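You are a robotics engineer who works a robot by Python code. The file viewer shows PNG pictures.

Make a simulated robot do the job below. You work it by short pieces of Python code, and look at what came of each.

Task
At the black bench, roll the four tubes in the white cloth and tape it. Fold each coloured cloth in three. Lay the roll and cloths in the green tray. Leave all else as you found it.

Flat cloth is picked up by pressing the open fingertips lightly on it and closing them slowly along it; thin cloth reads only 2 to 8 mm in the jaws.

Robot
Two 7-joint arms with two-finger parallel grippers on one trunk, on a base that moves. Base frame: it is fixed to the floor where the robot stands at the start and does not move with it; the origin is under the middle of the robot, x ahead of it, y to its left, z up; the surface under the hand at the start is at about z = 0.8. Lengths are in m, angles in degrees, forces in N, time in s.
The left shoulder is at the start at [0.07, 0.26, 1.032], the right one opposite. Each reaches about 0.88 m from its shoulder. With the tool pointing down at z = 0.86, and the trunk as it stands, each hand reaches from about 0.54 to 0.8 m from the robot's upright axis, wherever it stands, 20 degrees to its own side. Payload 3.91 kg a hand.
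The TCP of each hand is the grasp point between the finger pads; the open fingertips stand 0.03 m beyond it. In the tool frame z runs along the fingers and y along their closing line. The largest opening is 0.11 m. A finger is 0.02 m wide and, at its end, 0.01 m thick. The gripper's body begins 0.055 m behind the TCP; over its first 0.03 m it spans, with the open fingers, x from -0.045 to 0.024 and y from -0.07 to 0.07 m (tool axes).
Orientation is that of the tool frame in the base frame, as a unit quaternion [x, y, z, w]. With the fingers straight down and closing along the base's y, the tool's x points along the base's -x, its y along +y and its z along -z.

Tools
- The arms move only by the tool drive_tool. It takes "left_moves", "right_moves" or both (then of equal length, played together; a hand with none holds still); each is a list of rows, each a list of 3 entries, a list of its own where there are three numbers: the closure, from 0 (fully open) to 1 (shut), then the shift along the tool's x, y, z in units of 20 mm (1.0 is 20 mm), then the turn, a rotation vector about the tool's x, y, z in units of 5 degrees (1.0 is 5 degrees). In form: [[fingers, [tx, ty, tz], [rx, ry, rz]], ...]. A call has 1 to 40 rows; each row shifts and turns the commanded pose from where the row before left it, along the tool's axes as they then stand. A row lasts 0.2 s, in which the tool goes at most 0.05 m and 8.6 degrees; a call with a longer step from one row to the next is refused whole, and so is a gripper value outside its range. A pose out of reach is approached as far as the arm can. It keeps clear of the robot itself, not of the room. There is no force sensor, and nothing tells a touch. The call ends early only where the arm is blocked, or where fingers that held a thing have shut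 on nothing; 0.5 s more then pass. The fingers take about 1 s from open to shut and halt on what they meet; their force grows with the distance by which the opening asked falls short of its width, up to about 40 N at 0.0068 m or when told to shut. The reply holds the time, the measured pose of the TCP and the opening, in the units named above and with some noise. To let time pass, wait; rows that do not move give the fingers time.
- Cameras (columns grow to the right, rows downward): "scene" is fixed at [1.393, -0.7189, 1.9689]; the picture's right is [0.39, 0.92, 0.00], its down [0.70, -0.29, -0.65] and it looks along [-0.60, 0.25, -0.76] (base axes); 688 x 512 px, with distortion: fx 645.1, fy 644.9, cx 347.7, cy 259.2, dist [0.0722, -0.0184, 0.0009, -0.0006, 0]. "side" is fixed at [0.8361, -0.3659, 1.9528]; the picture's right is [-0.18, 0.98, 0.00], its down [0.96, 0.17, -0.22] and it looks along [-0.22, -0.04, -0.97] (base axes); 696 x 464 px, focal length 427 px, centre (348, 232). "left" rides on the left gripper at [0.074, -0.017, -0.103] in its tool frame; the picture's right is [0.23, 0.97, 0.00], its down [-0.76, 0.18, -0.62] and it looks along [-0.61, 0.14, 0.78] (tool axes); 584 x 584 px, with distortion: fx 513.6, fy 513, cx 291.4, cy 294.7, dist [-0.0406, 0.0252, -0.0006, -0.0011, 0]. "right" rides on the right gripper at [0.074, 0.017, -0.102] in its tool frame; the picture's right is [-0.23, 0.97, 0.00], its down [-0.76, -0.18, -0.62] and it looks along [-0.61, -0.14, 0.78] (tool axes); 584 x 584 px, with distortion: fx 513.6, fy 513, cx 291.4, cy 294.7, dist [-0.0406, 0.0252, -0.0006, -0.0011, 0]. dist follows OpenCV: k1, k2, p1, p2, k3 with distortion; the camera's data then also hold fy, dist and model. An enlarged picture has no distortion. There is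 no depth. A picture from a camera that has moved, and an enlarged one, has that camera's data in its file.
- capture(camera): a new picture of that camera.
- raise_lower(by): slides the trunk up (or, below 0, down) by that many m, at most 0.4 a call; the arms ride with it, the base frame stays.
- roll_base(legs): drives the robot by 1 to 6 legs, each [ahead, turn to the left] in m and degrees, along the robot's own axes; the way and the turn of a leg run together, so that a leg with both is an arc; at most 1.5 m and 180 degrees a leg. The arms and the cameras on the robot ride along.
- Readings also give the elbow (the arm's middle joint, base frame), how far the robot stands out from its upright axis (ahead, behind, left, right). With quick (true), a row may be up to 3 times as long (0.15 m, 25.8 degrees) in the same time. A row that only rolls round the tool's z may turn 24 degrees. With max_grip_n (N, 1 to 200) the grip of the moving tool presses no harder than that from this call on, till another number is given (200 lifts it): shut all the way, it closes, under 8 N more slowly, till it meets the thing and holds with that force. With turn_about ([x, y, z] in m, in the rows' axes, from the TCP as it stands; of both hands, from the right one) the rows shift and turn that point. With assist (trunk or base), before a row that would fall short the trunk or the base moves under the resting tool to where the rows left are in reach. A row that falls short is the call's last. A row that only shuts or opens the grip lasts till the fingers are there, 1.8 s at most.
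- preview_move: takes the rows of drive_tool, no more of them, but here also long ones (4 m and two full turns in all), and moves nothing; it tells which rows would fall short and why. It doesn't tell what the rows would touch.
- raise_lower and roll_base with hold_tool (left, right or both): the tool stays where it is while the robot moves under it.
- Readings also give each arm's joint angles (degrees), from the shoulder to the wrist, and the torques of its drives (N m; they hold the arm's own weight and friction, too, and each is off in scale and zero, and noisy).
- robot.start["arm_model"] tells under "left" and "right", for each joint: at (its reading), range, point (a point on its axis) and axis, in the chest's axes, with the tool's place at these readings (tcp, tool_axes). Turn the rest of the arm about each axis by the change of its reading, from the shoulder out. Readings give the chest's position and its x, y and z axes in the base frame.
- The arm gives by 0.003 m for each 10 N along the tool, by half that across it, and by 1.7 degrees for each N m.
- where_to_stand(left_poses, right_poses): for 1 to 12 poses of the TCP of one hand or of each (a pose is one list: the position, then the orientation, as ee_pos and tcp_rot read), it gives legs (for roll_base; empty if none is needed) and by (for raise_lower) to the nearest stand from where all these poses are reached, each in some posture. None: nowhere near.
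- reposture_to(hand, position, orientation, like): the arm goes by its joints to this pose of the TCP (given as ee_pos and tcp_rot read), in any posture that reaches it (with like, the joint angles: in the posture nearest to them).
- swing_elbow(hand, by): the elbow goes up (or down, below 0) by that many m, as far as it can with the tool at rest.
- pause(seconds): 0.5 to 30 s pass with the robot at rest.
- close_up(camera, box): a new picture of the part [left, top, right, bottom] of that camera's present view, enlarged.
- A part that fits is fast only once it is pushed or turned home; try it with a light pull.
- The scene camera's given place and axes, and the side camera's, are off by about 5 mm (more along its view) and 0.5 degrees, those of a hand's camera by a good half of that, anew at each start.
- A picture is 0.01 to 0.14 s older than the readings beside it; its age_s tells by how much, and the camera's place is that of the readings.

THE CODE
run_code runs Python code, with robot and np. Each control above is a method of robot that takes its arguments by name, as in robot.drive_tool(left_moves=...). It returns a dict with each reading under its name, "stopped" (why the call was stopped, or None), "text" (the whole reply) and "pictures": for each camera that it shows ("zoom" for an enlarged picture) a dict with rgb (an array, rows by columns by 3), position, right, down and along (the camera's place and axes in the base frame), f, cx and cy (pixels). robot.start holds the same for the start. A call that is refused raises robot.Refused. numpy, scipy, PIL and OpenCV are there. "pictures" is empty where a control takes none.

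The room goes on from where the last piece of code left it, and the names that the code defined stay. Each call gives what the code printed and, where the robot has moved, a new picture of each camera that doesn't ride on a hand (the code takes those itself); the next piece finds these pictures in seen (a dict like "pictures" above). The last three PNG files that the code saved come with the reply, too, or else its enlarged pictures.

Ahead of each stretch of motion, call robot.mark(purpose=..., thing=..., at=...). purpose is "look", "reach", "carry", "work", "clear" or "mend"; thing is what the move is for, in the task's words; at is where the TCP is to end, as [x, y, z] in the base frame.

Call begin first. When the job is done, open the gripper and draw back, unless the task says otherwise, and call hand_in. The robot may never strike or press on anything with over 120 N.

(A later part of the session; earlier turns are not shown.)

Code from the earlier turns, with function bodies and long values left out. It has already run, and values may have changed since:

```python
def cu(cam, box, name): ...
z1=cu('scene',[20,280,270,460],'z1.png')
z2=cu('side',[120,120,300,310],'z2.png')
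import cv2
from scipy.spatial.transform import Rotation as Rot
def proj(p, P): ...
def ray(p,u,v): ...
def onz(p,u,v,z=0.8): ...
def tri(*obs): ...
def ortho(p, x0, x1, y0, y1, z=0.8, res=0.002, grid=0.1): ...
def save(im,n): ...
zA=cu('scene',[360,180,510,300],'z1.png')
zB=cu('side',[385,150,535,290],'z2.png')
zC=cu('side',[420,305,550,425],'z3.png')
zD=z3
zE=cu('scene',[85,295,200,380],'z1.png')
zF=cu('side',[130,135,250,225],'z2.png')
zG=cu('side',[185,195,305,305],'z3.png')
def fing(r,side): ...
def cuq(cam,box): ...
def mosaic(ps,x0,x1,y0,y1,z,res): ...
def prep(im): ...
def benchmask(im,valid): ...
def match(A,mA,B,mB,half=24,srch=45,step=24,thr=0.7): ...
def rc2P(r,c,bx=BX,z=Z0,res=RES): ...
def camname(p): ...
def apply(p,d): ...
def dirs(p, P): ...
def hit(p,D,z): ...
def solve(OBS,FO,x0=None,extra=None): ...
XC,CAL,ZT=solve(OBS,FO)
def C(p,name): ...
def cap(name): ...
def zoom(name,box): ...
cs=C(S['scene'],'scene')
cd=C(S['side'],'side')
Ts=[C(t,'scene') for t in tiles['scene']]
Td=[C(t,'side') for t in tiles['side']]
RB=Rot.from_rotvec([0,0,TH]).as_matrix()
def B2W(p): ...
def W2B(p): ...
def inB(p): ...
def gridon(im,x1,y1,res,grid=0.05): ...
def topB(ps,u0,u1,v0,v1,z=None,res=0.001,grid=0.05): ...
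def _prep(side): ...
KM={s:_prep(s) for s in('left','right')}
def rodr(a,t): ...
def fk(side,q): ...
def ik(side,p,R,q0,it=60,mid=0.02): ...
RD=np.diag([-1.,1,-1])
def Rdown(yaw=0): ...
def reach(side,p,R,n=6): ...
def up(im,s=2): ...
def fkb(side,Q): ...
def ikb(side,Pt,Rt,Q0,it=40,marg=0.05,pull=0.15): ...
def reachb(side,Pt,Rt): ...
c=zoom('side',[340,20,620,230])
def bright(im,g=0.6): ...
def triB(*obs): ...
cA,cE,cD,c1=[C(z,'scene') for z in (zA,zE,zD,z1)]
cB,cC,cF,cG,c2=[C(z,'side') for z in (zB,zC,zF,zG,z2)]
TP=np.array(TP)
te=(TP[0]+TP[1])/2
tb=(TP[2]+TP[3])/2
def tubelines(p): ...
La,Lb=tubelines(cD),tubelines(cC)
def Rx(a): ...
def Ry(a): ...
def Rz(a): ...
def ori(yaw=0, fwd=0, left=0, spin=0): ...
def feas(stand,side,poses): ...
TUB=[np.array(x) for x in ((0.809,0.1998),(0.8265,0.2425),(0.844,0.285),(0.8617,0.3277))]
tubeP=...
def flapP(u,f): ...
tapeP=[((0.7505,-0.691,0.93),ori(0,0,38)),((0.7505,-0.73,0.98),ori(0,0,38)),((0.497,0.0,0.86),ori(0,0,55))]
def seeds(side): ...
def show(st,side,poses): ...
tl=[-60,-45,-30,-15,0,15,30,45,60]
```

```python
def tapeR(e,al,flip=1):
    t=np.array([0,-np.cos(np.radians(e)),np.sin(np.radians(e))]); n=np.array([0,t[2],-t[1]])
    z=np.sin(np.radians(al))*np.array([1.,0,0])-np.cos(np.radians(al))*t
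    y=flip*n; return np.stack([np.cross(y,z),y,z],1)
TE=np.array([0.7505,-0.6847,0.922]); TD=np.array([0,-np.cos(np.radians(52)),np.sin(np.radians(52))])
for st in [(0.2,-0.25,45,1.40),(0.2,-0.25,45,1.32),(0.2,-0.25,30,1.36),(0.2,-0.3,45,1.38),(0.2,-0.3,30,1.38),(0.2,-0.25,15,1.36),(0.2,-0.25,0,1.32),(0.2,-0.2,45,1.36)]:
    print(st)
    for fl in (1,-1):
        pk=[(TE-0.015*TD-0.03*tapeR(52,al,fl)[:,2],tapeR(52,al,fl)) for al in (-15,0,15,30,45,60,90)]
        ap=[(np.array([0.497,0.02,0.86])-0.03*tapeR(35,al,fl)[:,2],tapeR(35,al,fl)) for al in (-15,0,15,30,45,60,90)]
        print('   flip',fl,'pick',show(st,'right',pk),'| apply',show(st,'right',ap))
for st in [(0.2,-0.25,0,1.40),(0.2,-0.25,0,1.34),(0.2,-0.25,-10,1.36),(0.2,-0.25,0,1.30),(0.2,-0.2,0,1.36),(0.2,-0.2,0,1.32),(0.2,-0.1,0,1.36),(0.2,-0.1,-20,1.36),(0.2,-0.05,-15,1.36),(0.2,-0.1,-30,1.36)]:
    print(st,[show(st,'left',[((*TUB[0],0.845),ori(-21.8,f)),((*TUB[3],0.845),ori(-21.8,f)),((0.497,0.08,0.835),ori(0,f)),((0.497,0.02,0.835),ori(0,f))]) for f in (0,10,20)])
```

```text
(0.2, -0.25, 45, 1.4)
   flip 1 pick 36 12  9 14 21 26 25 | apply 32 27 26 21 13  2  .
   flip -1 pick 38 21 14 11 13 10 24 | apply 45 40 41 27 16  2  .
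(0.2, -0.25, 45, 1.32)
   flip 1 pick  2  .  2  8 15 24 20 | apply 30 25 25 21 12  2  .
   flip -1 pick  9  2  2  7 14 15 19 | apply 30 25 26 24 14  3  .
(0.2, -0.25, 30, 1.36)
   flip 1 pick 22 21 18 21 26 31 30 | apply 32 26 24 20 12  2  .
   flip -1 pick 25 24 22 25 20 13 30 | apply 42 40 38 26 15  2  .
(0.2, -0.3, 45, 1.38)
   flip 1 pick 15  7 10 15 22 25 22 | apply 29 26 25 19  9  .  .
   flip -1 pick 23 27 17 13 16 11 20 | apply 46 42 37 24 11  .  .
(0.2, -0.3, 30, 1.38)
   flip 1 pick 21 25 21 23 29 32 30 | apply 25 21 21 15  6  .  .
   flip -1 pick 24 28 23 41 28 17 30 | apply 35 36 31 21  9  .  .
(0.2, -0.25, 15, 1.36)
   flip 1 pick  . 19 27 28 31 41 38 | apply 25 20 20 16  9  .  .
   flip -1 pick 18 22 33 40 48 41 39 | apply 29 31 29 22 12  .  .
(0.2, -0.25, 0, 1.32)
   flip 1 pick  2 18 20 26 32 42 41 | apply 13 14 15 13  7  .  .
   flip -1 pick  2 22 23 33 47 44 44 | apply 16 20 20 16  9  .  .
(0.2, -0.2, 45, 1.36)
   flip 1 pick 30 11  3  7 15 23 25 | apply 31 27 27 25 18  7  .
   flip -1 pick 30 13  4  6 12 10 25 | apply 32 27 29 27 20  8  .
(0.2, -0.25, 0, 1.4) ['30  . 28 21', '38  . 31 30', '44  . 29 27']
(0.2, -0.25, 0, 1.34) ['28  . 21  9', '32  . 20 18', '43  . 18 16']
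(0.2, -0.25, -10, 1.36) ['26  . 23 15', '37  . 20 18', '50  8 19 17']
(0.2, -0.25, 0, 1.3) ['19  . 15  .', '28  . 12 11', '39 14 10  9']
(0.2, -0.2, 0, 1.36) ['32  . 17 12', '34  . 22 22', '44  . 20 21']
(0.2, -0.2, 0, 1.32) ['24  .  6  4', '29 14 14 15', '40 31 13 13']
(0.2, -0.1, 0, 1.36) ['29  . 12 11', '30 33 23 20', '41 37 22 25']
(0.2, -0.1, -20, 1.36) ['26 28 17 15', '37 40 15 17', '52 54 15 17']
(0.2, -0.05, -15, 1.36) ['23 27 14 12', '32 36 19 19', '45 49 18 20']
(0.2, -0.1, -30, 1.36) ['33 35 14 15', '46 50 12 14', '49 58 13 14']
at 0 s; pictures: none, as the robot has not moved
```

```python
for pos in [(0.2,-0.25),(0.2,-0.21),(0.17,-0.21)]:
  for ph in (-50,-40,-30,-20):
    st=(*pos,ph,1.38)
    print(st,[show(st,'left',[((*TUB[0],0.845),ori(-21.8,f)),((*TUB[3],0.845),ori(-21.8,f)),((*TUB[3],0.92),ori(-21.8,f)),((0.497,0.08,0.835),ori(0,f)),((0.497,0.02,0.835),ori(0,f)),((0.497,0.02,0.92),ori(0,f))]) for f in (5,12,20)])
tl=[-30,-15,0,15,30,45,60]
for st in [(0.2,-0.21,35,1.38),(0.17,-0.21,35,1.38),(0.2,-0.21,45,1.38),(0.17,-0.21,42,1.38)]:
    print(st)
    for side,u in (('left',0.40),('right',0.595)):
        for f in (0,15):
            print('  ',side.ljust(5),u,'f',f,'|',' | '.join(show(st,side,[((u,v,0.835),ori(0,f,t)) for t in tl]) for v in (-0.055,0.07,0.135)))
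    for fl in (1,-1):
        pk=[(TE-0.015*TD-0.03*tapeR(52,al,fl)[:,2],tapeR(52,al,fl)) for al in (-15,0,15,30,45,60,90)]
        ap=[(np.array([0.497,0.02,0.86])-0.03*tapeR(35,al,fl)[:,2],tapeR(35,al,fl)) for al in (-15,0,15,30,45,60,90)]
        print('   flip',fl,'pick',show(st,'right',pk),'| apply',show(st,'right',ap))
st=(0.2,-0.21,-40,1.38)
print(np.degrees(feas(st,'left',[((*TUB[0],0.845),ori(-21.8,12)),((*TUB[3],0.845),ori(-21.8,12)),((0.497,0.08,0.835),ori(0,12))])[1]).round(0))
```

```text
(0.2, -0.25, -50, 1.38) ['50  . 31 28 22  5', '48  . 30 23 22  5', '45  . 22 12 15  2']
(0.2, -0.25, -40, 1.38) ['62  . 41 24 19  3', '61 11 44 24 20  2', '60 20 44 24 17  4']
(0.2, -0.25, -30, 1.38) ['52  . 31 22 19  3', '55 19 43 22 18  2', '66 26 49 23 19  2']
(0.2, -0.25, -20, 1.38) ['40  . 31 23 20  4', '50  . 34 22 19  3', '56 19 42 22 19  2']
(0.2, -0.21, -50, 1.38) ['53 25 35 24 19  .', '51 30 30 22 20  .', '50 27 27 12 14  3']
(0.2, -0.21, -40, 1.38) ['62 34 52 20 17  .', '61 39 56 21 17  .', '61 41 55 17 16  .']
(0.2, -0.21, -30, 1.38) ['49 34 39 19 17  .', '54 38 51 19 17  .', '62 43 59 20 18  .']
(0.2, -0.21, -20, 1.38) ['38 25 30 21 19  3', '48 32 38 20 18  .', '57 36 51 20 19  .']
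(0.17, -0.21, -50, 1.38) ['53  . 35 24 19  3', '51  . 32 25 20  2', '50 10 29 14 16  3']
(0.17, -0.21, -40, 1.38) ['56  8 41 21 18  2', '63 23 48 21 18  .', '62 29 51 23 19  2']
(0.17, -0.21, -30, 1.38) ['46  . 31 22 19  3', '55 22 42 21 19  2', '62 30 50 21 19  2']
(0.17, -0.21, -20, 1.38) ['36  . 30 23 21  6', '46  . 35 22 20  4', '57 20 41 21 20  4']
(0.2, -0.21, 35, 1.38)
   left  0.4 f 0 | 31 19 14  7  .  .  . | 32 24 14 12  5  .  . | 32 26 17 15 10  .  .
   left  0.4 f 15 | 36 34 29 17  5  .  . | 40 35 26 27 14  6  3 | 45 38 34 32 21 11  9
   right 0.595 f 0 |  .  5 15 12 21 33 32 |  .  6 10 10 15 24 24 |  .  .  4  7 13 18 20
   right 0.595 f 15 |  .  7 20 32 28 30 28 |  . 10 16 19 21 23 23 |  .  .  6 12 16 19 19
   flip 1 pick 37 20 15 18 23 27 30 | apply 30 28 26 23 17  5  .
   flip -1 pick 38 24 25 18 16 12 28 | apply 42 36 38 31 20  6  .
(0.17, -0.21, 35, 1.38)
   left  0.4 f 0 | 30 19 14  8  .  .  . | 32 24 14 12  6  .  . | 31 26 17 15 10  3  .
   left  0.4 f 15 | 41 33 29 18  7  .  . | 44 39 25 27 16  5  2 | 46 41 32 32 22 10  7
   right 0.595 f 0 |  .  6 16 11 18 32 34 |  .  6 10 10 15 24 25 |  .  .  4  8 13 18 21
   right 0.595 f 15 |  .  9 21 30 27 30 29 |  . 10 16 19 21 24 24 |  .  .  6 12 16 19 20
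   flip 1 pick 27 31 18 20 25 29 33 | apply 28 29 27 24 19  7  .
   flip -1 pick 30 37 21 22 15 15 30 | apply 45 38 38 33 22  9  .
(0.2, -0.21, 45, 1.38)
   left  0.4 f 0 | 27 17 15  9  .  .  . | 29 22 14 13  8  .  . | 28 24 17 16 12  5  .
   left  0.4 f 15 | 40 30 30 20  9  .  . | 42 36 25 28 18  7  3 | 42 38 31 33 24 13  9
   right 0.595 f 0 |  .  3 14 12 23 34 33 |  6 10 16 13 17 27 27 |  .  7 11 12 16 23 24
   right 0.595 f 15 |  .  5 18 36 31 30 28 |  8 11 22 26 25 27 26 |  .  9 15 19 21 24 23
   flip 1 pick 31 14  6 10 17 24 26 | apply 32 29 27 24 17  5  .
   flip -1 pick 32 16  7  7 12  9 25 | apply 37 32 34 27 20  6  .
(0.17, -0.21, 42, 1.38)
   left  0.4 f 0 | 28 18 15 10  3  .  . | 29 23 15 14  8  .  . | 29 24 17 16 12  6  .
   left  0.4 f 15 | 39 31 29 20 10  .  . | 43 37 25 28 18  8  2 | 42 38 31 33 24 14  6
   right 0.595 f 0 |  .  4 15 11 16 32 34 |  8 13 15 13 16 27 27 |  .  5  9 11 15 22 24
   right 0.595 f 15 |  .  7 20 33 29 31 29 | 10 15 22 23 24 27 26 |  .  7 13 17 20 23 23
   flip 1 pick 26 26 13 14 21 25 29 | apply 29 30 28 25 19  8  .
   flip -1 pick 28 28 14 11 14  9 28 | apply 41 34 35 29 22  9  .
[[ -3.  86. -68.  81.  -7.   1. 106.]
 [ -0.  76. -73.  41.  -6.  31. 100.]
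 [-13.  68. -97. 123.  51. -53.  92.]]
at 0 s; pictures: none, as the robot has not moved
```

```python
print('post foot',W2B(onz(cs,479,131,0)),'shelf edge',[W2B(onz(cs,*uv,0.15)).round(2) for uv in((0,103),(275,92))],'other',W2B(onz(cs,643,47,0)))
save(gridon(mosaic([inB(cs)],-1.4,1.0,-1.8,1.6,0.0,0.004)[0],1.0,1.6,0.004,0.2),'o1.png')
for st in [(0.17,-0.19,-38,1.38),(0.17,-0.19,-38,1.35),(0.17,-0.19,-48,1.38)]:
    P=[((*TUB[0],0.845),ori(-21.8,12)),((*TUB[3],0.845),ori(-21.8,12)),((*TUB[3],0.9),ori(-21.8,12)),((0.497,0.08,0.835),ori(0,12)),((0.497,0.02,0.835),ori(0,12)),((0.497,0.02,0.88),ori(0,12))]
    m,Q=feas(st,'left',P); print(st,m.round()); print(np.degrees(Q).round())
for st in [(0.17,-0.19,35,1.38),(0.17,-0.19,25,1.38)]:
    for fl in (1,-1):
        pk=[(TE-0.015*TD-0.03*tapeR(52,al,fl)[:,2],tapeR(52,al,fl)) for al in (-15,0,15,30,45,60,90)]
        print('   flip',fl,'pick',show(st,'right',pk))
import inspect
print([m for m in dir(robot) if not m.startswith('_')])
```

```text
post foot [-0.9042  0.6099  0.    ] shelf edge [array([-1.11, -1.61,  0.15]), array([-1.1 , -0.36,  0.15])] other [-1.5275  1.6605  0.    ]
(0.17, -0.19, -38, 1.38) [64. 34. 49. 20. 18.  9.]
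[[  6.  82. -63.  77. -20.   1. 101.]
 [ 23.  73. -94.  36.  -9.  33. 102.]
 [ 31.  83. -97.  51. -14.  28.  99.]
 [ -3.  71. -97. 124.  35. -56. 102.]
 [-45.  -1.  27. 126. -40. -67.  59.]
 [-47.  53. -22. 135.  -5. -70.  98.]]
(0.17, -0.19, -38, 1.35) [60. 44. 54. 14. 12.  3.]
[[  6.  87. -64.  83. -21.   0. 103.]
 [ 26.  79. -94.  46. -12.  30. 100.]
 [ 12.  88. -71.  56. -22.  26.  94.]
 [ -4.  74. -98. 130.  41. -58.  96.]
 [-49.  18.  17. 132. -51. -69.  92.]
 [-43.  62. -25. 141. -20. -73. 121.]]
(0.17, -0.19, -48, 1.38) [56. 28. 42. 23. 19.  9.]
[[-10.  87. -75.  77.   6.   4. 116.]
 [ -1.  46. 103.  30.  -9. -71. -64.]
 [-16.  83. -84.  46.  24.  30. 130.]
 [-16.  68. -98. 121.  54. -51.  99.]
 [-13.  64. -93. 125.  55. -61.  92.]
 [-46.  59. -53. 135.  54. -62.  72.]]
   flip 1 pick 16 36 19 19 24 29 33
   flip -1 pick 18 39 21 20 15 14 32
   flip 1 pick 14 33 25 24 28 36 39
   flip -1 pick 15 36 38 28 36 28 36
['Refused', 'start']
at 0 s; pictures: o1.png
```

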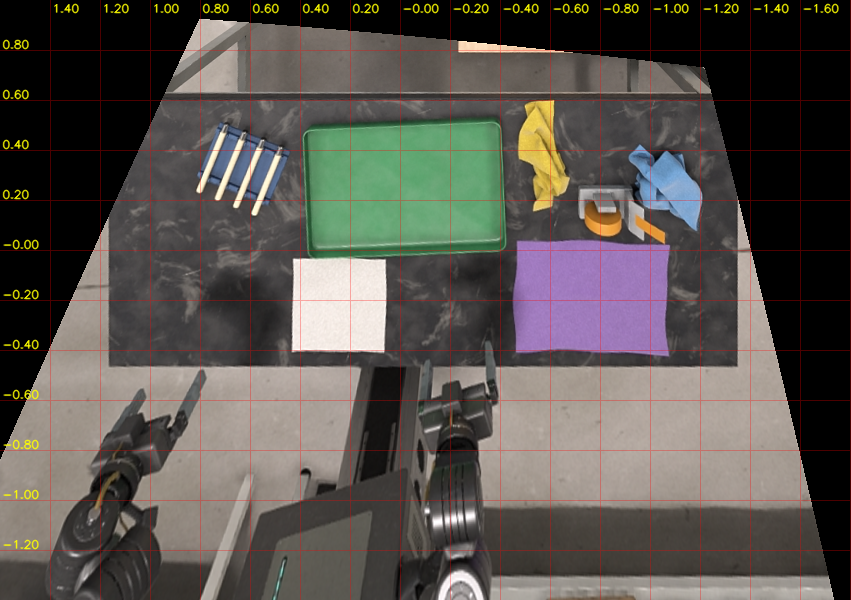

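```python
from scipy.interpolate import PchipInterpolator, CubicHermiteSpline
def read(): return robot.capture(camera='side')
def poseB(r,side): return W2B(r[side+'_ee_pos']), RB.T@Rot.from_quat(r[side+'_tcp_rot']).as_matrix()
def meas(n=5):
    rs=[read() for _ in range(n)]; out={}
    for s in('left','right'):
        ps=[poseB(r,s) for r in rs]
        out[s]=(np.mean([p for p,_ in ps],0),Rot.from_matrix([R for _,R in ps]).mean().as_matrix(),np.mean([r[s+'_opening'] for r in rs]))
        out[s+'_tq']=np.mean([r[s+'_joint torques'] for r in rs],0); out[s+'_q']=np.array(rs[-1][s+'_joint angles'])
    ch=W2B(rs[-1]['chest position']); ax=W2B(rs[-1]['chest axes'][0])
    out['stand']=(ch[0],ch[1],np.degrees(np.arctan2(ax[1],ax[0])),ch[2]); out['clock']=rs[-1]['clock']
    return out
def tell(m=None):
    m=m or meas()
    for s in('left','right'):
        p,R,o=m[s]; print(s,'tcp',p,'tip',p+0.03*R[:,2],'z',R[:,2].round(2),'y',R[:,1].round(2),'open %.4f'%o,'q',m[s+'_q'].round())
    print('stand',np.round(m['stand'],3),'t',m['clock']); return m
def mark(purpose,thing,at): robot.mark(purpose=purpose,thing=thing,at=[float(x) for x in B2W(at)])
def quatW(R): return [float(x) for x in Rot.from_matrix(RB@R).as_quat()]
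mark('reach','the tubes',[*TUB[3],0.9])
r=robot.raise_lower(by=0.35); print(r['stopped'])
r=robot.roll_base(legs=[[0,-79],[0.252,24]]); print(r['text'])
m=tell()
```

```text
None
clock: 10.8
left_ee_pos: [0.5476, -0.6649, 1.4081]
left_tcp_rot: [0.461, 0.887, 0.0, 0.001]
left_opening: 0.1098
left_joint angles: [130.7, -10.1, -145.0, 45.5, -83.1, 70.0, 128.2]
left_joint torques: [26.33, 3.55, -1.9, -3.98, -0.38, -0.01, -0.33]
left_elbow: [0.452, -0.429, 1.604]
right_ee_pos: [0.0399, -0.8729, 1.3962]
right_tcp_rot: [0.461, 0.887, 0.0, -0.001]
right_opening: 0.1098
right_joint angles: [154.4, -0.7, 145.4, 98.4, 27.8, 57.4, 172.3]
right_joint torques: [15.41, -3.51, -2.78, -6.03, 0.03, 0.06, -0.05]
right_elbow: [0.021, -0.598, 1.713]
trunk travel left (down, up): [-0.892, 0.048]
robot x, y, heading: [0.0982, -0.2285, -54.9]
stands out: [0.67, 0.28, 0.33, 0.49]
chest position: [0.0959, -0.23, 1.3823]
chest axes: [[0.5747, -0.8184, 0.001], [0.8184, 0.5747, 0.0004], [-0.0009, 0.0006, 1.0]]
Traceback (most recent call last):
  File "code21", line 24, in <module>
    m=tell()
  File "code21", line 15, in tell
    m=m or meas()
           ~~~~^^
  File "code21", line 8, in meas
    ps=[poseB(r,s) for r in rs]
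        ~~~~~^^^^^
  File "code21", line 4, in poseB
    def poseB(r,side): return W2B(r[side+'_ee_pos']), RB.T@Rot.from_quat(r[side+'_tcp_rot']).as_matrix()
                                  ~^^^^^^^^^^^^^^^^
KeyError: 'left_ee_pos'
at 11 s; pictures: scene, side
```

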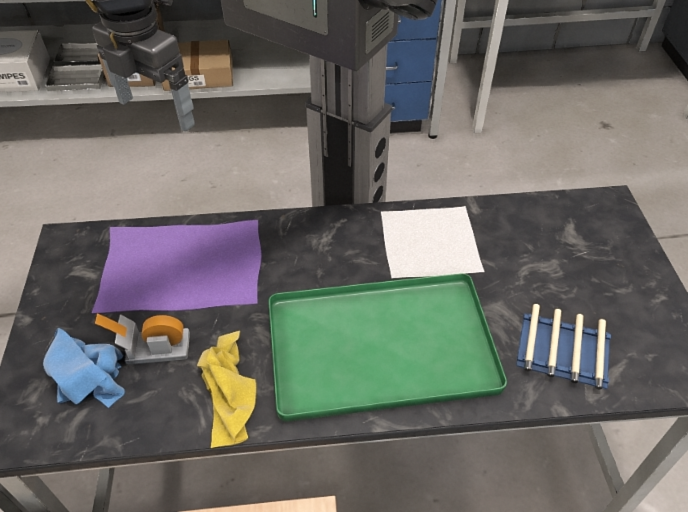

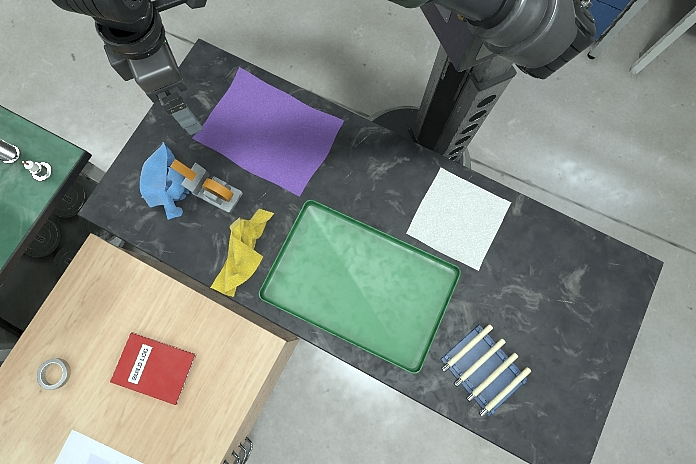

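```python
LAST=r
print(robot.capture(camera='left').keys())
ps=[robot.capture(camera='left')['pictures']['left'] for _ in range(5)]
print(np.array([p['position'] for p in ps]), np.array([p['along'] for p in ps]))
def meas(r=None):
    r=r or LAST; out={}
    for s in('left','right'):
        p,R=poseB(r,s); out[s]=(p,R,r[s+'_opening']); out[s+'_tq']=np.array(r[s+'_joint torques']); out[s+'_q']=np.array(r[s+'_joint angles'])
    ch=W2B(r['chest position']); ax=W2B(r['chest axes'][0])
    out['stand']=(ch[0],ch[1],np.degrees(np.arctan2(ax[1],ax[0])),ch[2]); out['clock']=r['clock']
    return out
m=tell()
HL=[ps[0]]; HR=[robot.capture(camera='right')['pictures']['right']]
save(np.hstack([HL[0]['rgb'],HR[0]['rgb']]),'h.png')
```

```text
dict_keys(['stopped', 'text', 'taken', 'pictures'])
[[ 0.4905 -0.6144  1.5104]
 [ 0.4905 -0.6144  1.5104]
 [ 0.4905 -0.6144  1.5104]
 [ 0.4905 -0.6144  1.5104]
 [ 0.4905 -0.6144  1.5104]] [[ 0.4657 -0.4171 -0.7805]
 [ 0.4657 -0.4171 -0.7805]
 [ 0.4657 -0.4171 -0.7805]
 [ 0.4657 -0.4171 -0.7805]
 [ 0.4657 -0.4171 -0.7805]]
left tcp [ 0.7216 -0.4704  1.4081] tip [ 0.7216 -0.4704  1.3781] z [ 0. -0. -1.] y [0.61 0.79 0.  ] open 0.1098 q [ 131.  -10. -145.   46.  -83.   70.  128.]
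right tcp [ 0.2995 -0.8209  1.3962] tip [ 0.2994 -0.8209  1.3662] z [-0.  0. -1.] y [ 0.61  0.79 -0.  ] open 0.1098 q [154.  -1. 145.  98.  28.  57. 172.]
stand [  0.16   -0.191 -37.498   1.382] t 10.8
at 11 s; pictures: h.png
```

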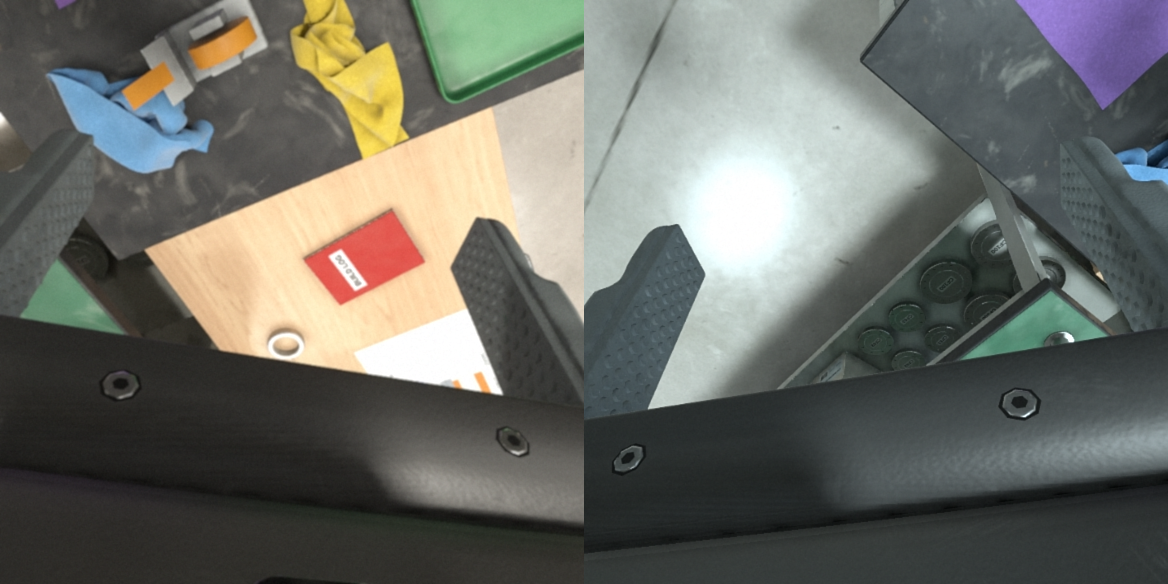

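```python
def g_of(o): return float(np.clip(1-o/0.11,0,1))
CMD={s:[m[s][0].copy(),m[s][1].copy(),0.0] for s in('left','right')}   # commanded pose in bench axes, closure
def WP(p=None,R=None,o=None,n=None,tip=None): return dict(p=p,R=R,o=o,n=n,tip=tip)
def resolve(side,wps):
    p,R,g=CMD[side]; out=[]
    for w in wps:
        R2=R if w['R'] is None else w['R']
        p2=np.array(w['tip'],float)-0.03*R2[:,2] if w['tip'] is not None else (p if w['p'] is None else np.array(w['p'],float))
        g2=g if w['o'] is None else g_of(w['o'])
        n=w['n'] or max(1,int(np.ceil(max(np.linalg.norm(p2-p)/0.03,np.degrees(Rot.from_matrix(R.T@R2).magnitude())/5.2))))
        out.append([p2,R2,g2,n]); p,R,g=p2,R2,g2
    return out
def sample(side,res):
    p,R,g=CMD[side]; T=np.r_[0,np.cumsum([w[3] for w in res])]
    Rs=[R]+[w[1] for w in res]; Rm=Rs[len(Rs)//2] if len(Rs)>2 else R
    tips=[p+0.03*R[:,2]]+[w[0]+0.03*w[1][:,2] for w in res]
    Y=np.hstack([tips,[Rot.from_matrix(r@Rm.T).as_rotvec() for r in Rs]])
    d=PchipInterpolator(T,Y).derivative()(T) if len(T)>2 else np.zeros_like(Y); d[0]=0; d[-1]=0
    t=np.arange(1,T[-1]+1); y=CubicHermiteSpline(T,Y,d)(t)
    G=np.interp(t,T,[g]+[w[2] for w in res]); out=[]
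    for yy,gg in zip(y,G):
        Rk=Rot.from_rotvec(yy[3:]).as_matrix()@Rm; out.append((yy[:3]-0.03*Rk[:,2],Rk,gg))
    return out
def torows(start,S_):
    p,R=start[0],start[1]; rows=[]
    for p2,R2,g in S_:
        rows.append([round(float(g),4),[round(float(x),5) for x in R.T@(p2-p)/0.02],[round(float(x),5) for x in np.degrees(Rot.from_matrix(R.T@R2).as_rotvec())/5]]); p,R=p2,R2
    return rows
def build(left=None,right=None):
    rs={s:resolve(s,w) for s,w in(('left',left),('right',right)) if w}
    if len(rs)==2 and len(rs['left'])==len(rs['right']):
        for a,b in zip(rs['left'],rs['right']): a[3]=b[3]=max(a[3],b[3])
    for k in range(12):
        Ss={s:sample(s,x) for s,x in rs.items()}; bad=False
        for s in Ss:
            T=np.cumsum([w[3] for w in rs[s]]); seg=set()
            for i,row in enumerate(torows(CMD[s],Ss[s])):
                if np.linalg.norm(row[1])>2.45 or np.linalg.norm(row[2])>1.68: seg.add(int(np.searchsorted(T,i+1)))
            for j in seg:
                bad=True
                for s2 in rs:
                    if s2==s or len(rs[s2])==len(rs[s]): rs[s2][j][3]+=1
        if not bad: break
    N=max(len(x) for x in Ss.values())
    for s in Ss: Ss[s]=Ss[s]+[Ss[s][-1]]*(N-len(Ss[s]))
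    return Ss
def preview(left=None,right=None,Ss=None):
    Ss=Ss or build(left,right); N=len(next(iter(Ss.values()))); idx=np.unique(np.round(np.linspace(0,N-1,min(N,40))).astype(int))
    r=robot.preview_move(**{s+'_moves':torows(CMD[s],[x[i] for i in idx]) for s,x in Ss.items()})
    print('preview',N,'rows:',r['text']); return r
def run(Ss,quiet=False,**kw):
    global LAST
    N=len(next(iter(Ss.values())))
    for a in range(0,N,40):
        r=robot.drive_tool(**{s+'_moves':torows(CMD[s],x[a:a+40]) for s,x in Ss.items()},**kw); LAST=r
        for s,x in Ss.items(): CMD[s]=list(x[min(a+39,N-1)])
        if r['stopped']:
            print('STOPPED',r['text']); mm=meas()
            for s in Ss: CMD[s][0],CMD[s][1]=mm[s][0],mm[s][1]
            return False
    mm=meas()
    if not quiet:
        for s in Ss:
            p,R,o=mm[s]; print(s,'tip',(p+0.03*R[:,2]),'err mm',((p-CMD[s][0])*1000).round(1),'deg %.1f'%np.degrees(Rot.from_matrix(R.T@CMD[s][1]).magnitude()),'open %.4f'%o,'q',mm[s+'_q'].round(),'tq',mm[s+'_tq'].round(1))
    return True
def go(left=None,right=None,quiet=False,**kw): return run(build(left,right),quiet,**kw)
RT=ori(-21.8,12); RP=ori(0,12)
r=preview(left=[WP(tip=(*TUB[0],0.90),R=RT,o=0.04),WP(tip=(*TUB[0],0.81)),WP(tip=(*TUB[0],0.85)),WP(tip=(0.497,0.077,0.85),R=RP),WP(tip=(0.497,0.077,0.803)),WP(tip=(0.497,0.02,0.86)),WP(tip=(*TUB[3],0.86),R=RT),WP(tip=(*TUB[3],0.81))])
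print({k:v for k,v in r.items() if k!='text'})
```

```text
preview 68 rows: left hand would fall short: row 12, 13, 14, 15, 16, 17 (row 12: joint 3, 5 at its end (1 is at the shoulder); short by 0.077 m and 2.0 degrees; another posture of the arm reaches the last pose; with assist the robot looks for a place from which the rows are in reach)
{'stopped': None, 'left hand would fall short': 'row 12, 13, 14, 15, 16, 17 (row 12: joint 3, 5 at its end (1 is at the shoulder); short by 0.077 m and 2.0 degrees; another posture of the arm reaches the last pose; with assist the robot looks for a place from which the rows are in reach)', 'pictures': {}}
at 11 s; pictures: scene, side
```

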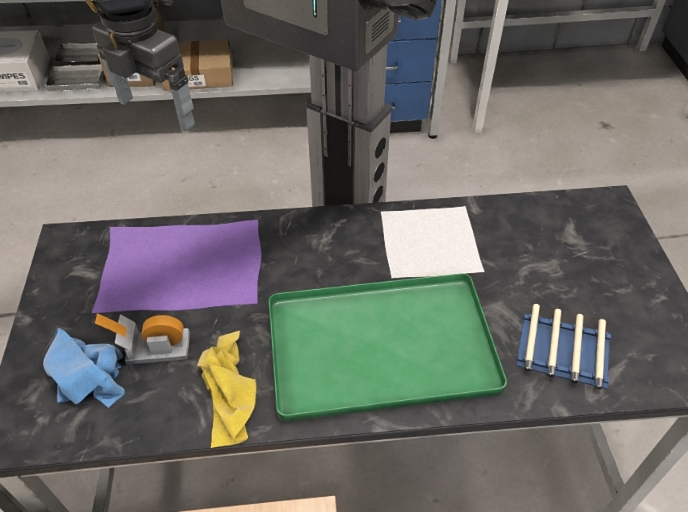

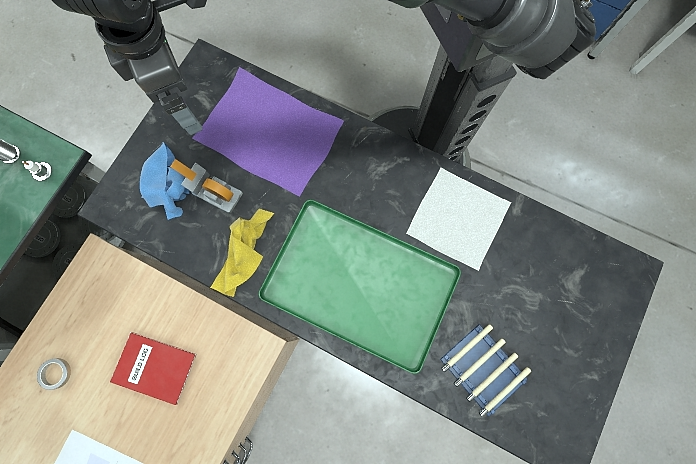

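```python
def toChest(stand,p,R):
    ub,vb,ph,zc=stand; Rr=Rz(ph); return Rr.T@(np.array(p)-[ub,vb,zc]),Rr.T@R
def allsol(side,p,R,stand=None,n=400,pull=0.0,sep=18):
    stand=stand or meas()['stand']; pc,Rc=toChest(stand,p,R); m_=KM[side]
    Q0=np.random.default_rng(1).uniform(m_['rg'][:,0],m_['rg'][:,1],(n,7))
    Q,e,P=ikb(side,np.tile(pc,(n,1)),np.tile(Rc,(n,1,1)),Q0,it=50,pull=pull)
    ok=e<1e-3; Q=np.degrees(Q[ok]); P=P[ok]; rg=np.degrees(m_['rg']); mg=np.minimum(Q-rg[:,0],rg[:,1]-Q).min(1); out=[]
    for i in np.argsort(-mg):
        if all(np.abs(Q[i]-q).max()>sep for q,_,_ in out): out.append((Q[i],mg[i],Rz(stand[2])@P[i,3]+[stand[0],stand[1],stand[3]]))
    return sorted(out,key=lambda t:t[0][2])
def psol(side,tip,R,**k):
    for q,mg,el in allsol(side,np.array(tip)-0.03*R[:,2],R,**k): print('   ',q.round(),'margin %d'%mg,'elbow',el.round(2))
for nm,tip,R in (('T1',(*TUB[0],0.88),RT),('T4',(*TUB[3],0.81),RT),('cloth',(0.497,0.03,0.82),RP)):
    print(nm); psol('left',tip,R,sep=28)
```

```text
T1
    [ 160.  129. -141.   76.  -79.  -33.   64.] margin 5 elbow [0.52 0.25 1.17]
    [  86.   91. -140.   86.  -24.    1.  103.] margin 6 elbow [0.62 0.26 1.36]
    [  56.   90. -111.   86.  -24.    1.  104.] margin 35 elbow [0.62 0.26 1.36]
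    [ 27.  90. -82.  86. -23.   1. 104.] margin 56 elbow [0.62 0.26 1.36]
    [ -5.  90. -51.  86. -23.   1. 104.] margin 56 elbow [0.62 0.26 1.36]
    [-34.  91. -23.  86. -22.   1. 105.] margin 32 elbow [0.62 0.26 1.36]
    [-63. 102. -12.  87.  -4.   3. 117.] margin 2 elbow [0.66 0.22 1.39]
    [-38.  69.  19.  82. -55. -12.  82.] margin 28 elbow [0.55 0.29 1.27]
    [  11.   23.   56.   80.   63. -103. -104.] margin 12 elbow [0.54 0.06 1.05]
    [  12.   18.   65.   85.   32. -101.  -82.] margin 14 elbow [0.53 0.04 1.04]
    [  15.   16.   77.   87.   -3. -100.  -59.] margin 14 elbow [0.53 0.02 1.04]
    [  19.   17.   87.   85.  -36. -101.  -37.] margin 14 elbow [0.55 0.01 1.05]
    [  22.   21.   96.   78.  -69. -104.  -13.] margin 11 elbow [0.58 0.03 1.06]
    [ 79.  43. 133.  81.  58. -14. 159.] margin 13 elbow [0.74 0.04 1.31]
    [163.  89. 142.  86. -23.   1. 104.] margin 5 elbow [0.62 0.26 1.36]
T4
    [  26.   65. -130.   20.   27.   37.  141.] margin 16 elbow [0.63 0.2  1.21]
    [  26.   69. -106.   30.   -0.   37.  111.] margin 27 elbow [0.63 0.21 1.23]
    [ 21.  65. -76.  20. -27.  37.  81.] margin 17 elbow [0.63 0.19 1.21]
    [ 10.  48.  75.  22. -26. -63. -41.] margin 19 elbow [0.6  0.18 1.16]
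    [ 16.  43.  82.  30.   0. -70. -69.] margin 28 elbow [0.61 0.15 1.14]
    [ 24.  47.  89.  21.  26. -63. -98.] margin 19 elbow [0.63 0.15 1.17]
cloth
    [  27.   64. -129.  128.   41.  -66.  108.] margin 15 elbow [0.63 0.19 1.21]
    [  5.  68. -98. 128.  30. -66. 104.] margin 15 elbow [0.59 0.24 1.21]
    [-16.  67. -70. 128.  21. -65. 101.] margin 15 elbow [0.55 0.26 1.21]
    [-36.  60. -42. 128.  10. -65.  97.] margin 15 elbow [0.49 0.29 1.2 ]
    [-50.  43. -11. 128. -11. -65.  89.] margin 15 elbow [0.37 0.29 1.18]
    [-50.  16.  16. 128. -39. -66.  79.] margin 15 elbow [0.24 0.22 1.13]
    [-39.  -6.  42. 128. -67. -68.  70.] margin 16 elbow [0.19 0.09 1.07]
    [152. 116. 126. 128.  15. -65.  99.] margin 15 elbow [0.52 0.28 1.21]
at 11 s; pictures: none, as the robot has not moved
```

```python
def repost(side,tip,R,like):
    global LAST
    p=np.array(tip)-0.03*R[:,2]
    r=robot.reposture_to(hand=side,position=[float(x) for x in B2W(p)],orientation=quatW(R),like=[float(x) for x in like]); LAST=r
    mm=meas(); 
    if r['stopped']: print('STOPPED',r['text']); CMD[side][0],CMD[side][1]=mm[side][0],mm[side][1]
    else: CMD[side][0],CMD[side][1]=p,R
    print(side,'err',((mm[side][0]-p)*1000).round(1),'deg %.2f'%np.degrees(Rot.from_matrix(mm[side][1].T@R).magnitude()),mm[side+'_q'])
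mark('reach','the first tube',[*TUB[0],0.92])
repost('left',(*TUB[0],0.89),RT,[25,88,-82,84,-23,1,104])
h=robot.capture(camera='left')['pictures']['left']; HL.append(h)
hc=C(h,'left'); im=h['rgb'].copy()
def draw(im,p,P,col=(255,0,0),r=2):
    for u,v in proj(p,B2W(np.array(P,float))): 
        if abs(u)<5000 and abs(v)<5000: cv2.circle(im,(int(round(u)),int(round(v))),r,col,-1)
    return im
td=np.array([np.cos(np.radians(-21.8)),np.sin(np.radians(-21.8))])
draw(im,hc,[(*(t+s*td),0.8195) for t in TUB for s in np.linspace(-0.085,0.085,5)])
save(im,'h.png')
r=preview(left=[WP(tip=(*TUB[0],0.81)),WP(tip=(*TUB[0],0.85)),WP(tip=(0.497,0.077,0.85),R=RP),WP(tip=(0.497,0.077,0.803)),WP(tip=(0.497,0.02,0.86)),WP(tip=(*TUB[3],0.86),R=RT),WP(tip=(*TUB[3],0.81))])
```

```text
left err [0.4 0.3 0.3] deg 0.24 [ 32.9  91.9 -87.   87.7 -24.2   0.7 103.9]
preview 40 rows: every row is in reach
at 15 s; pictures: scene, side, h.png
```

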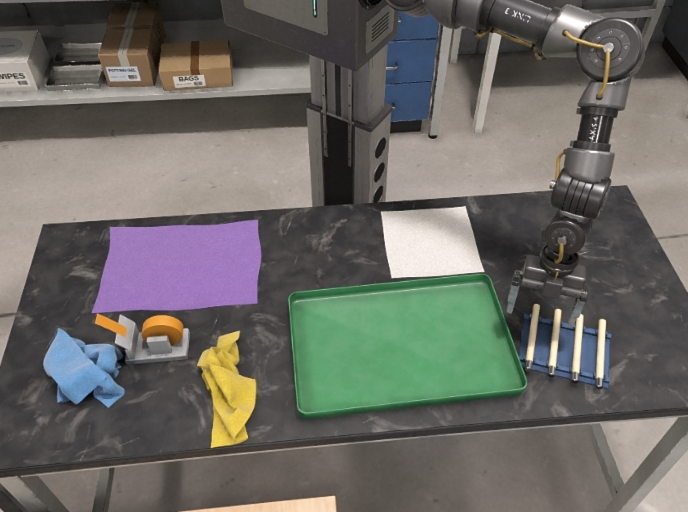

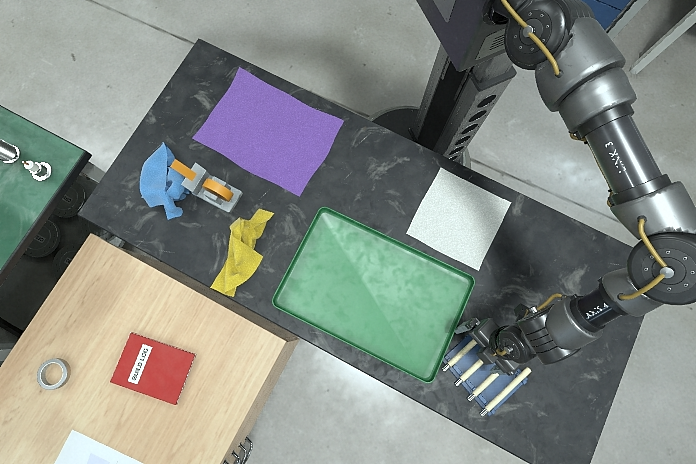

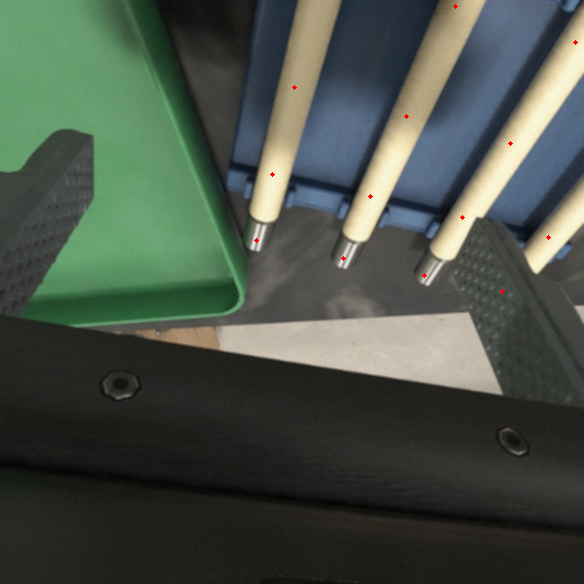

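```python
def look(name,u0,u1,v0,v1,z0=None,z1=None):
    p=cs if name=='scene' else cd; z0=ZT if z0 is None else z0; z1=z0+0.03 if z1 is None else z1
    uv=proj(p,B2W(np.array([[u,v,z] for u in(u0,u1) for v in(v0,v1) for z in(z0,z1)])))
    H,Wd=p['rgb'].shape[:2]; lo=np.maximum(uv.min(0),0); hi=np.minimum(uv.max(0),[Wd,H])
    return zoom(name,[lo[0],lo[1],hi[0],hi[1]])
def trayfit(ps):
    im=topB(ps,0.58,1.0,-0.42,0.25,z=0.825,grid=0); hsv=cv2.cvtColor(im,cv2.COLOR_RGB2HSV)
    m_=((hsv[...,0]>50)&(hsv[...,0]<85)&(hsv[...,1]>60)).astype(np.uint8); n,lab,st,_=cv2.connectedComponentsWithStats(m_)
    pts=np.argwhere(lab==1+np.argmax(st[1:,4]))[:,::-1].astype(np.float32); (cx,cy),(w,h_),a=cv2.minAreaRect(pts)
    return (round(1.0-cy*0.001,4),round(0.25-cx*0.001,4)),(round(w),round(h_)),round(a,2)
t=look('side',0.58,1.0,-0.42,0.42); t2=look('scene',0.58,1.0,-0.42,0.42)
print('before',trayfit(Td),'now',trayfit([t]))
save(np.vstack([topB(Ts,0.58,0.98,-0.4,0.42,z=0.823),topB([t2],0.58,0.98,-0.4,0.42,z=0.823)]),'o1.png')
```

```text
before ((0.7892, -0.1202), (303, 464), 87.53) now ((0.7914, -0.0781), (305, 467), 88.23)
at 15 s; pictures: o1.png
```

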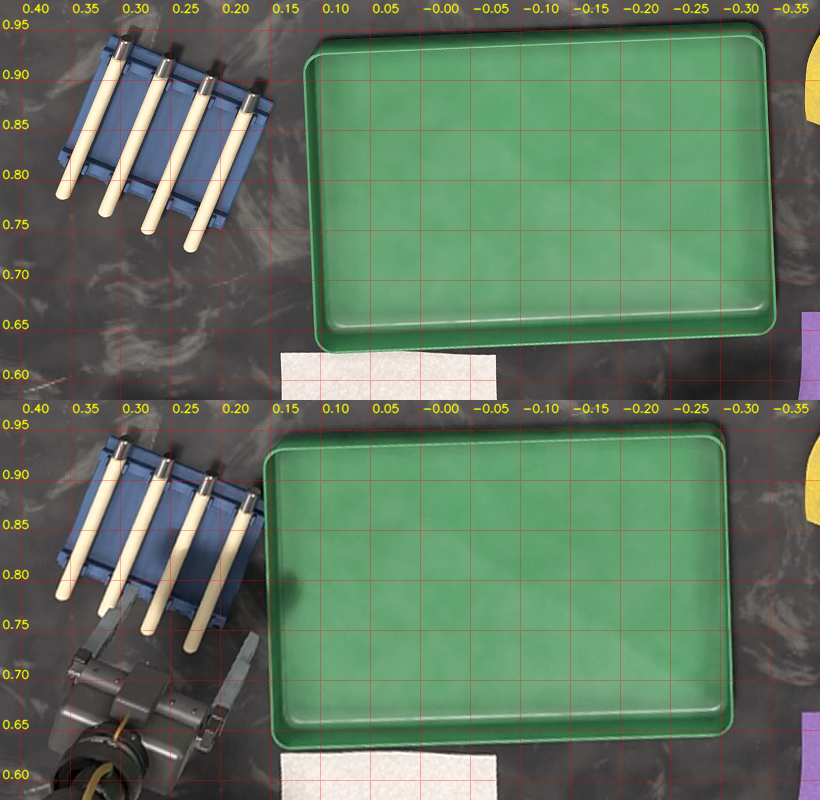

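```python
mark('mend','the green tray',[0.791,0.092,0.845])
R0=ori(0,8)
w=[WP(tip=(0.791,0.141,0.845),R=R0,o=0.04,n=5),WP(tip=(0.791,0.141,0.814),n=3),WP(tip=(0.791,0.0925,0.814),n=5),WP(tip=(0.791,0.098,0.845),n=2)]
preview(left=w)
go(left=w)
mark('reach','the first tube',[*TUB[0],0.845])
TG=[t+0.004*td+np.array([0,0.0005]) for t in TUB]
go(left=[WP(tip=(*TG[0],0.848),R=RT,o=0.036,n=5),WP(tip=(*TG[0],0.815),n=3)])
h=robot.capture(camera='left')['pictures']['left']; HL.append(h)
t=look('side',0.58,1.0,-0.42,0.25); print(trayfit([t]))
t2=look('scene',0.74,0.9,0.13,0.3,z1=0.88)
save(h['rgb'],'h.png'); save(t2['rgb'],'z1.png')
```

```text
preview 15 rows: every row is in reach
left tip [0.7911 0.0974 0.8454] err mm [ 0.1 -0.6  0.4] deg 0.1 open 0.0403 q [ 36.  80. -81.  92. -39. -15. 134.] tq [11.6 15.   2.   2.2 -0.2  0.1 -0.3]
left tip [0.8133 0.1984 0.8144] err mm [ 0.6 -0.3 -0.6] deg 0.3 open 0.0372 q [ 26.  81. -86.  75. -18.   3. 103.] tq [ 8.1 19.   0.4  0.3  0.2  0.  -0.3]
((0.791, -0.1182), (304, 465), 88.47)
at 21 s; pictures: scene, side, h.png, z1.png
```

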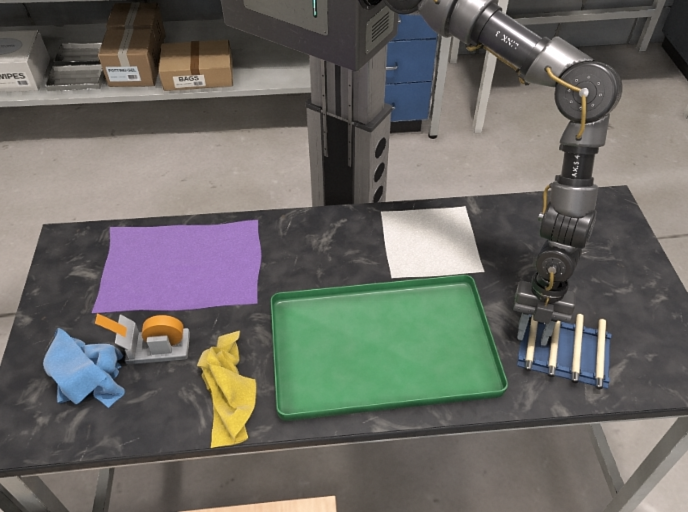

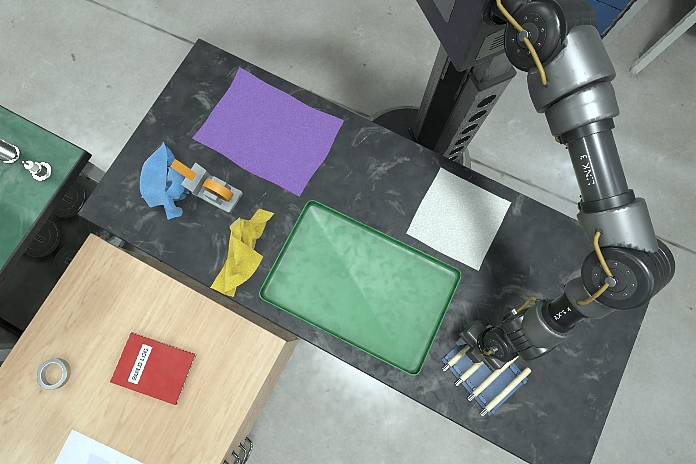

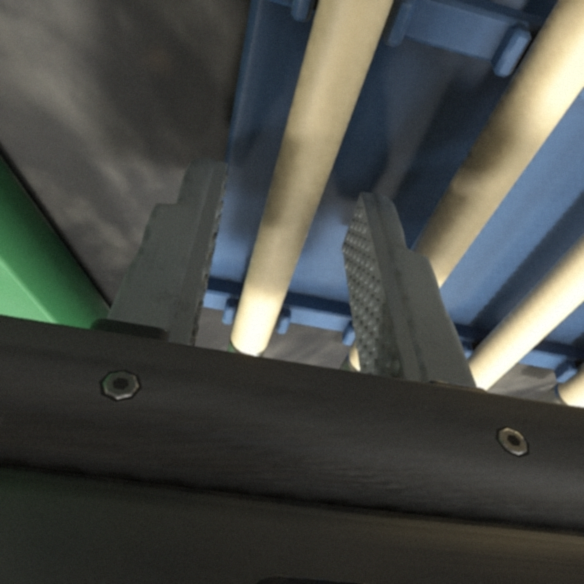

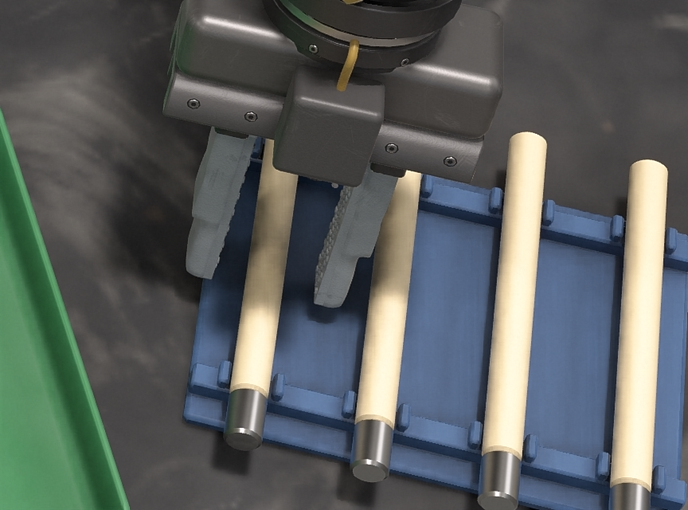

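```python
RP=ori(-0.7,12)
mark('reach','the first tube',[*TG[0],0.845])
go(left=[WP(o=0.0,n=1)],max_grip_n=10)
h0=robot.capture(camera='left')['pictures']['left']
mark('carry','the first tube',[0.495,0.07,0.835])
w=[WP(tip=(*TG[0],0.848),n=3),WP(tip=(0.56,0.085,0.848),R=RP,n=8),WP(tip=(0.501,0.070,0.825),n=3),WP(tip=(0.501,0.070,0.8048),n=2)]
if meas()['left'][2]>0.009: go(left=w)
h=robot.capture(camera='left')['pictures']['left']; HL.append(h)
t2=look('scene',0.39,0.61,-0.03,0.15,z1=0.85)
save(np.hstack([h0['rgb'],h['rgb']]),'h.png'); save(t2['rgb'],'z1.png')
```

```text
left tip [0.8133 0.199  0.8148] err mm [ 0.6  0.2 -0.1] deg 0.3 open 0.0137 q [ 26.  81. -86.  75. -18.   3. 103.] tq [ 8.7 18.6  0.5  0.4  0.   0.  -0.3]
left tip [0.5017 0.0702 0.8048] err mm [ 0.8  0.1 -0. ] deg 0.1 open 0.0137 q [   6.   70. -104.  124.   32.  -58.  106.] tq [ 2.8 13.2 -3.3  6.5 -0.1  0.1 -0.2]
at 26 s; pictures: scene, side, h.png, z1.png
```

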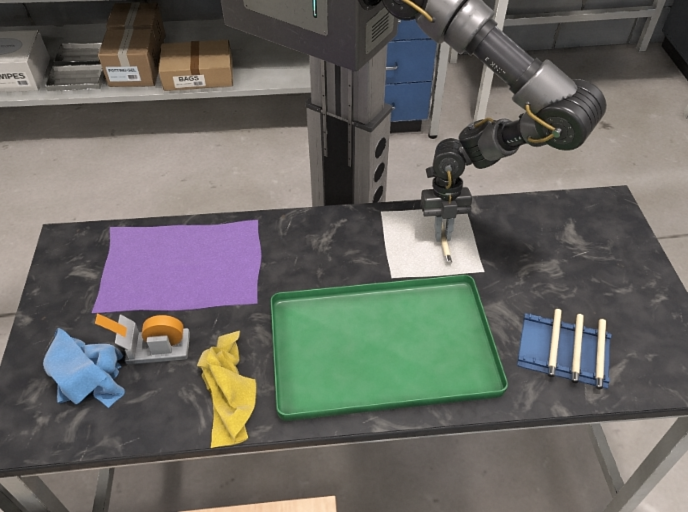

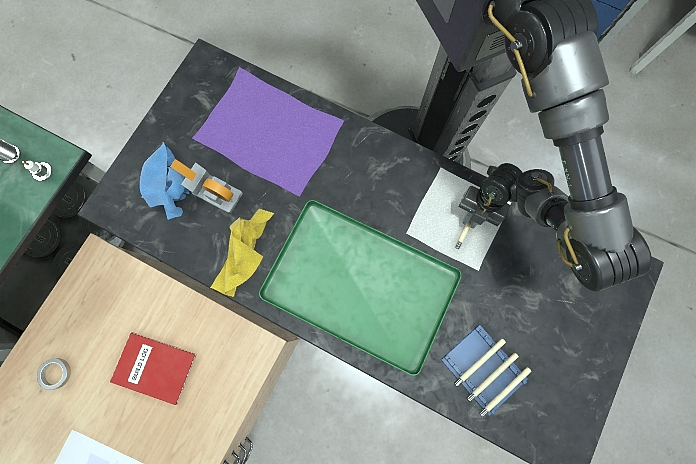

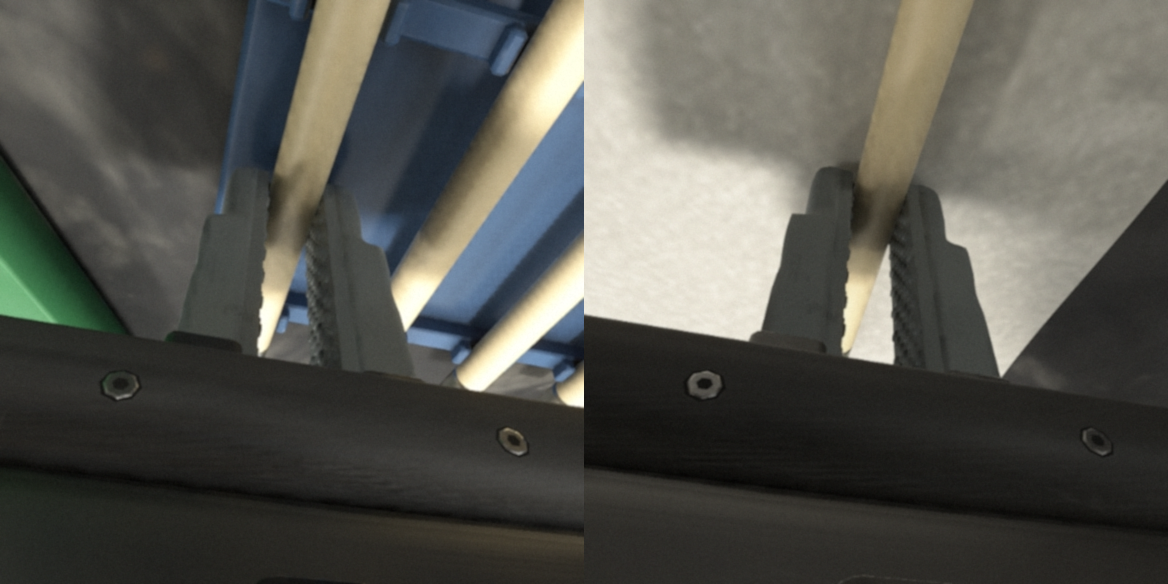

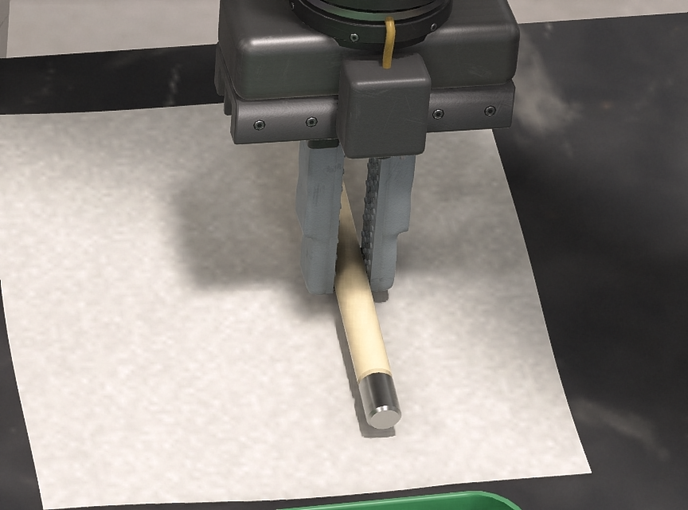

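```python
mark('clear','the first tube',[0.5,0.07,0.87])
go(left=[WP(tip=(0.501,0.070,0.8033),n=1),WP(o=0.022,n=2)],quiet=True)
mark('reach','the second tube',[*TG[1],0.845])
go(left=[WP(tip=(0.503,0.070,0.832),n=3),WP(tip=(TG[1][0]-0.02,TG[1][1]-0.004,0.85),R=RT,o=0.036,n=9),WP(tip=(*TG[1],0.832),n=2),WP(tip=(*TG[1],0.8155),n=2)])
h=robot.capture(camera='left')['pictures']['left']; HL.append(h)
def wtop(u0=0.36,u1=0.64,v0=-0.12,v1=0.2,z=0.807,res=0.0005,grid=0.02,name='o1.png'):
    a=look('scene',u0,u1,v0,v1); b=look('side',u0,u1,v0,v1)
    save(np.hstack([topB([a],u0,u1,v0,v1,z=z,res=res,grid=grid),topB([b],u0,u1,v0,v1,z=z,res=res,grid=grid)]),name); return a,b
a,b=wtop(); save(h['rgb'],'h.png')
```

```text
left tip [0.8301 0.2412 0.8151] err mm [-0.  -0.3 -0.3] deg 0.2 open 0.0365 q [ 23.  80. -85.  65. -17.  11. 100.] tq [ 7.8 20.4 -0.  -0.3  0.2 -0.  -0.2]
at 31 s; pictures: scene, side, o1.png, h.png
```

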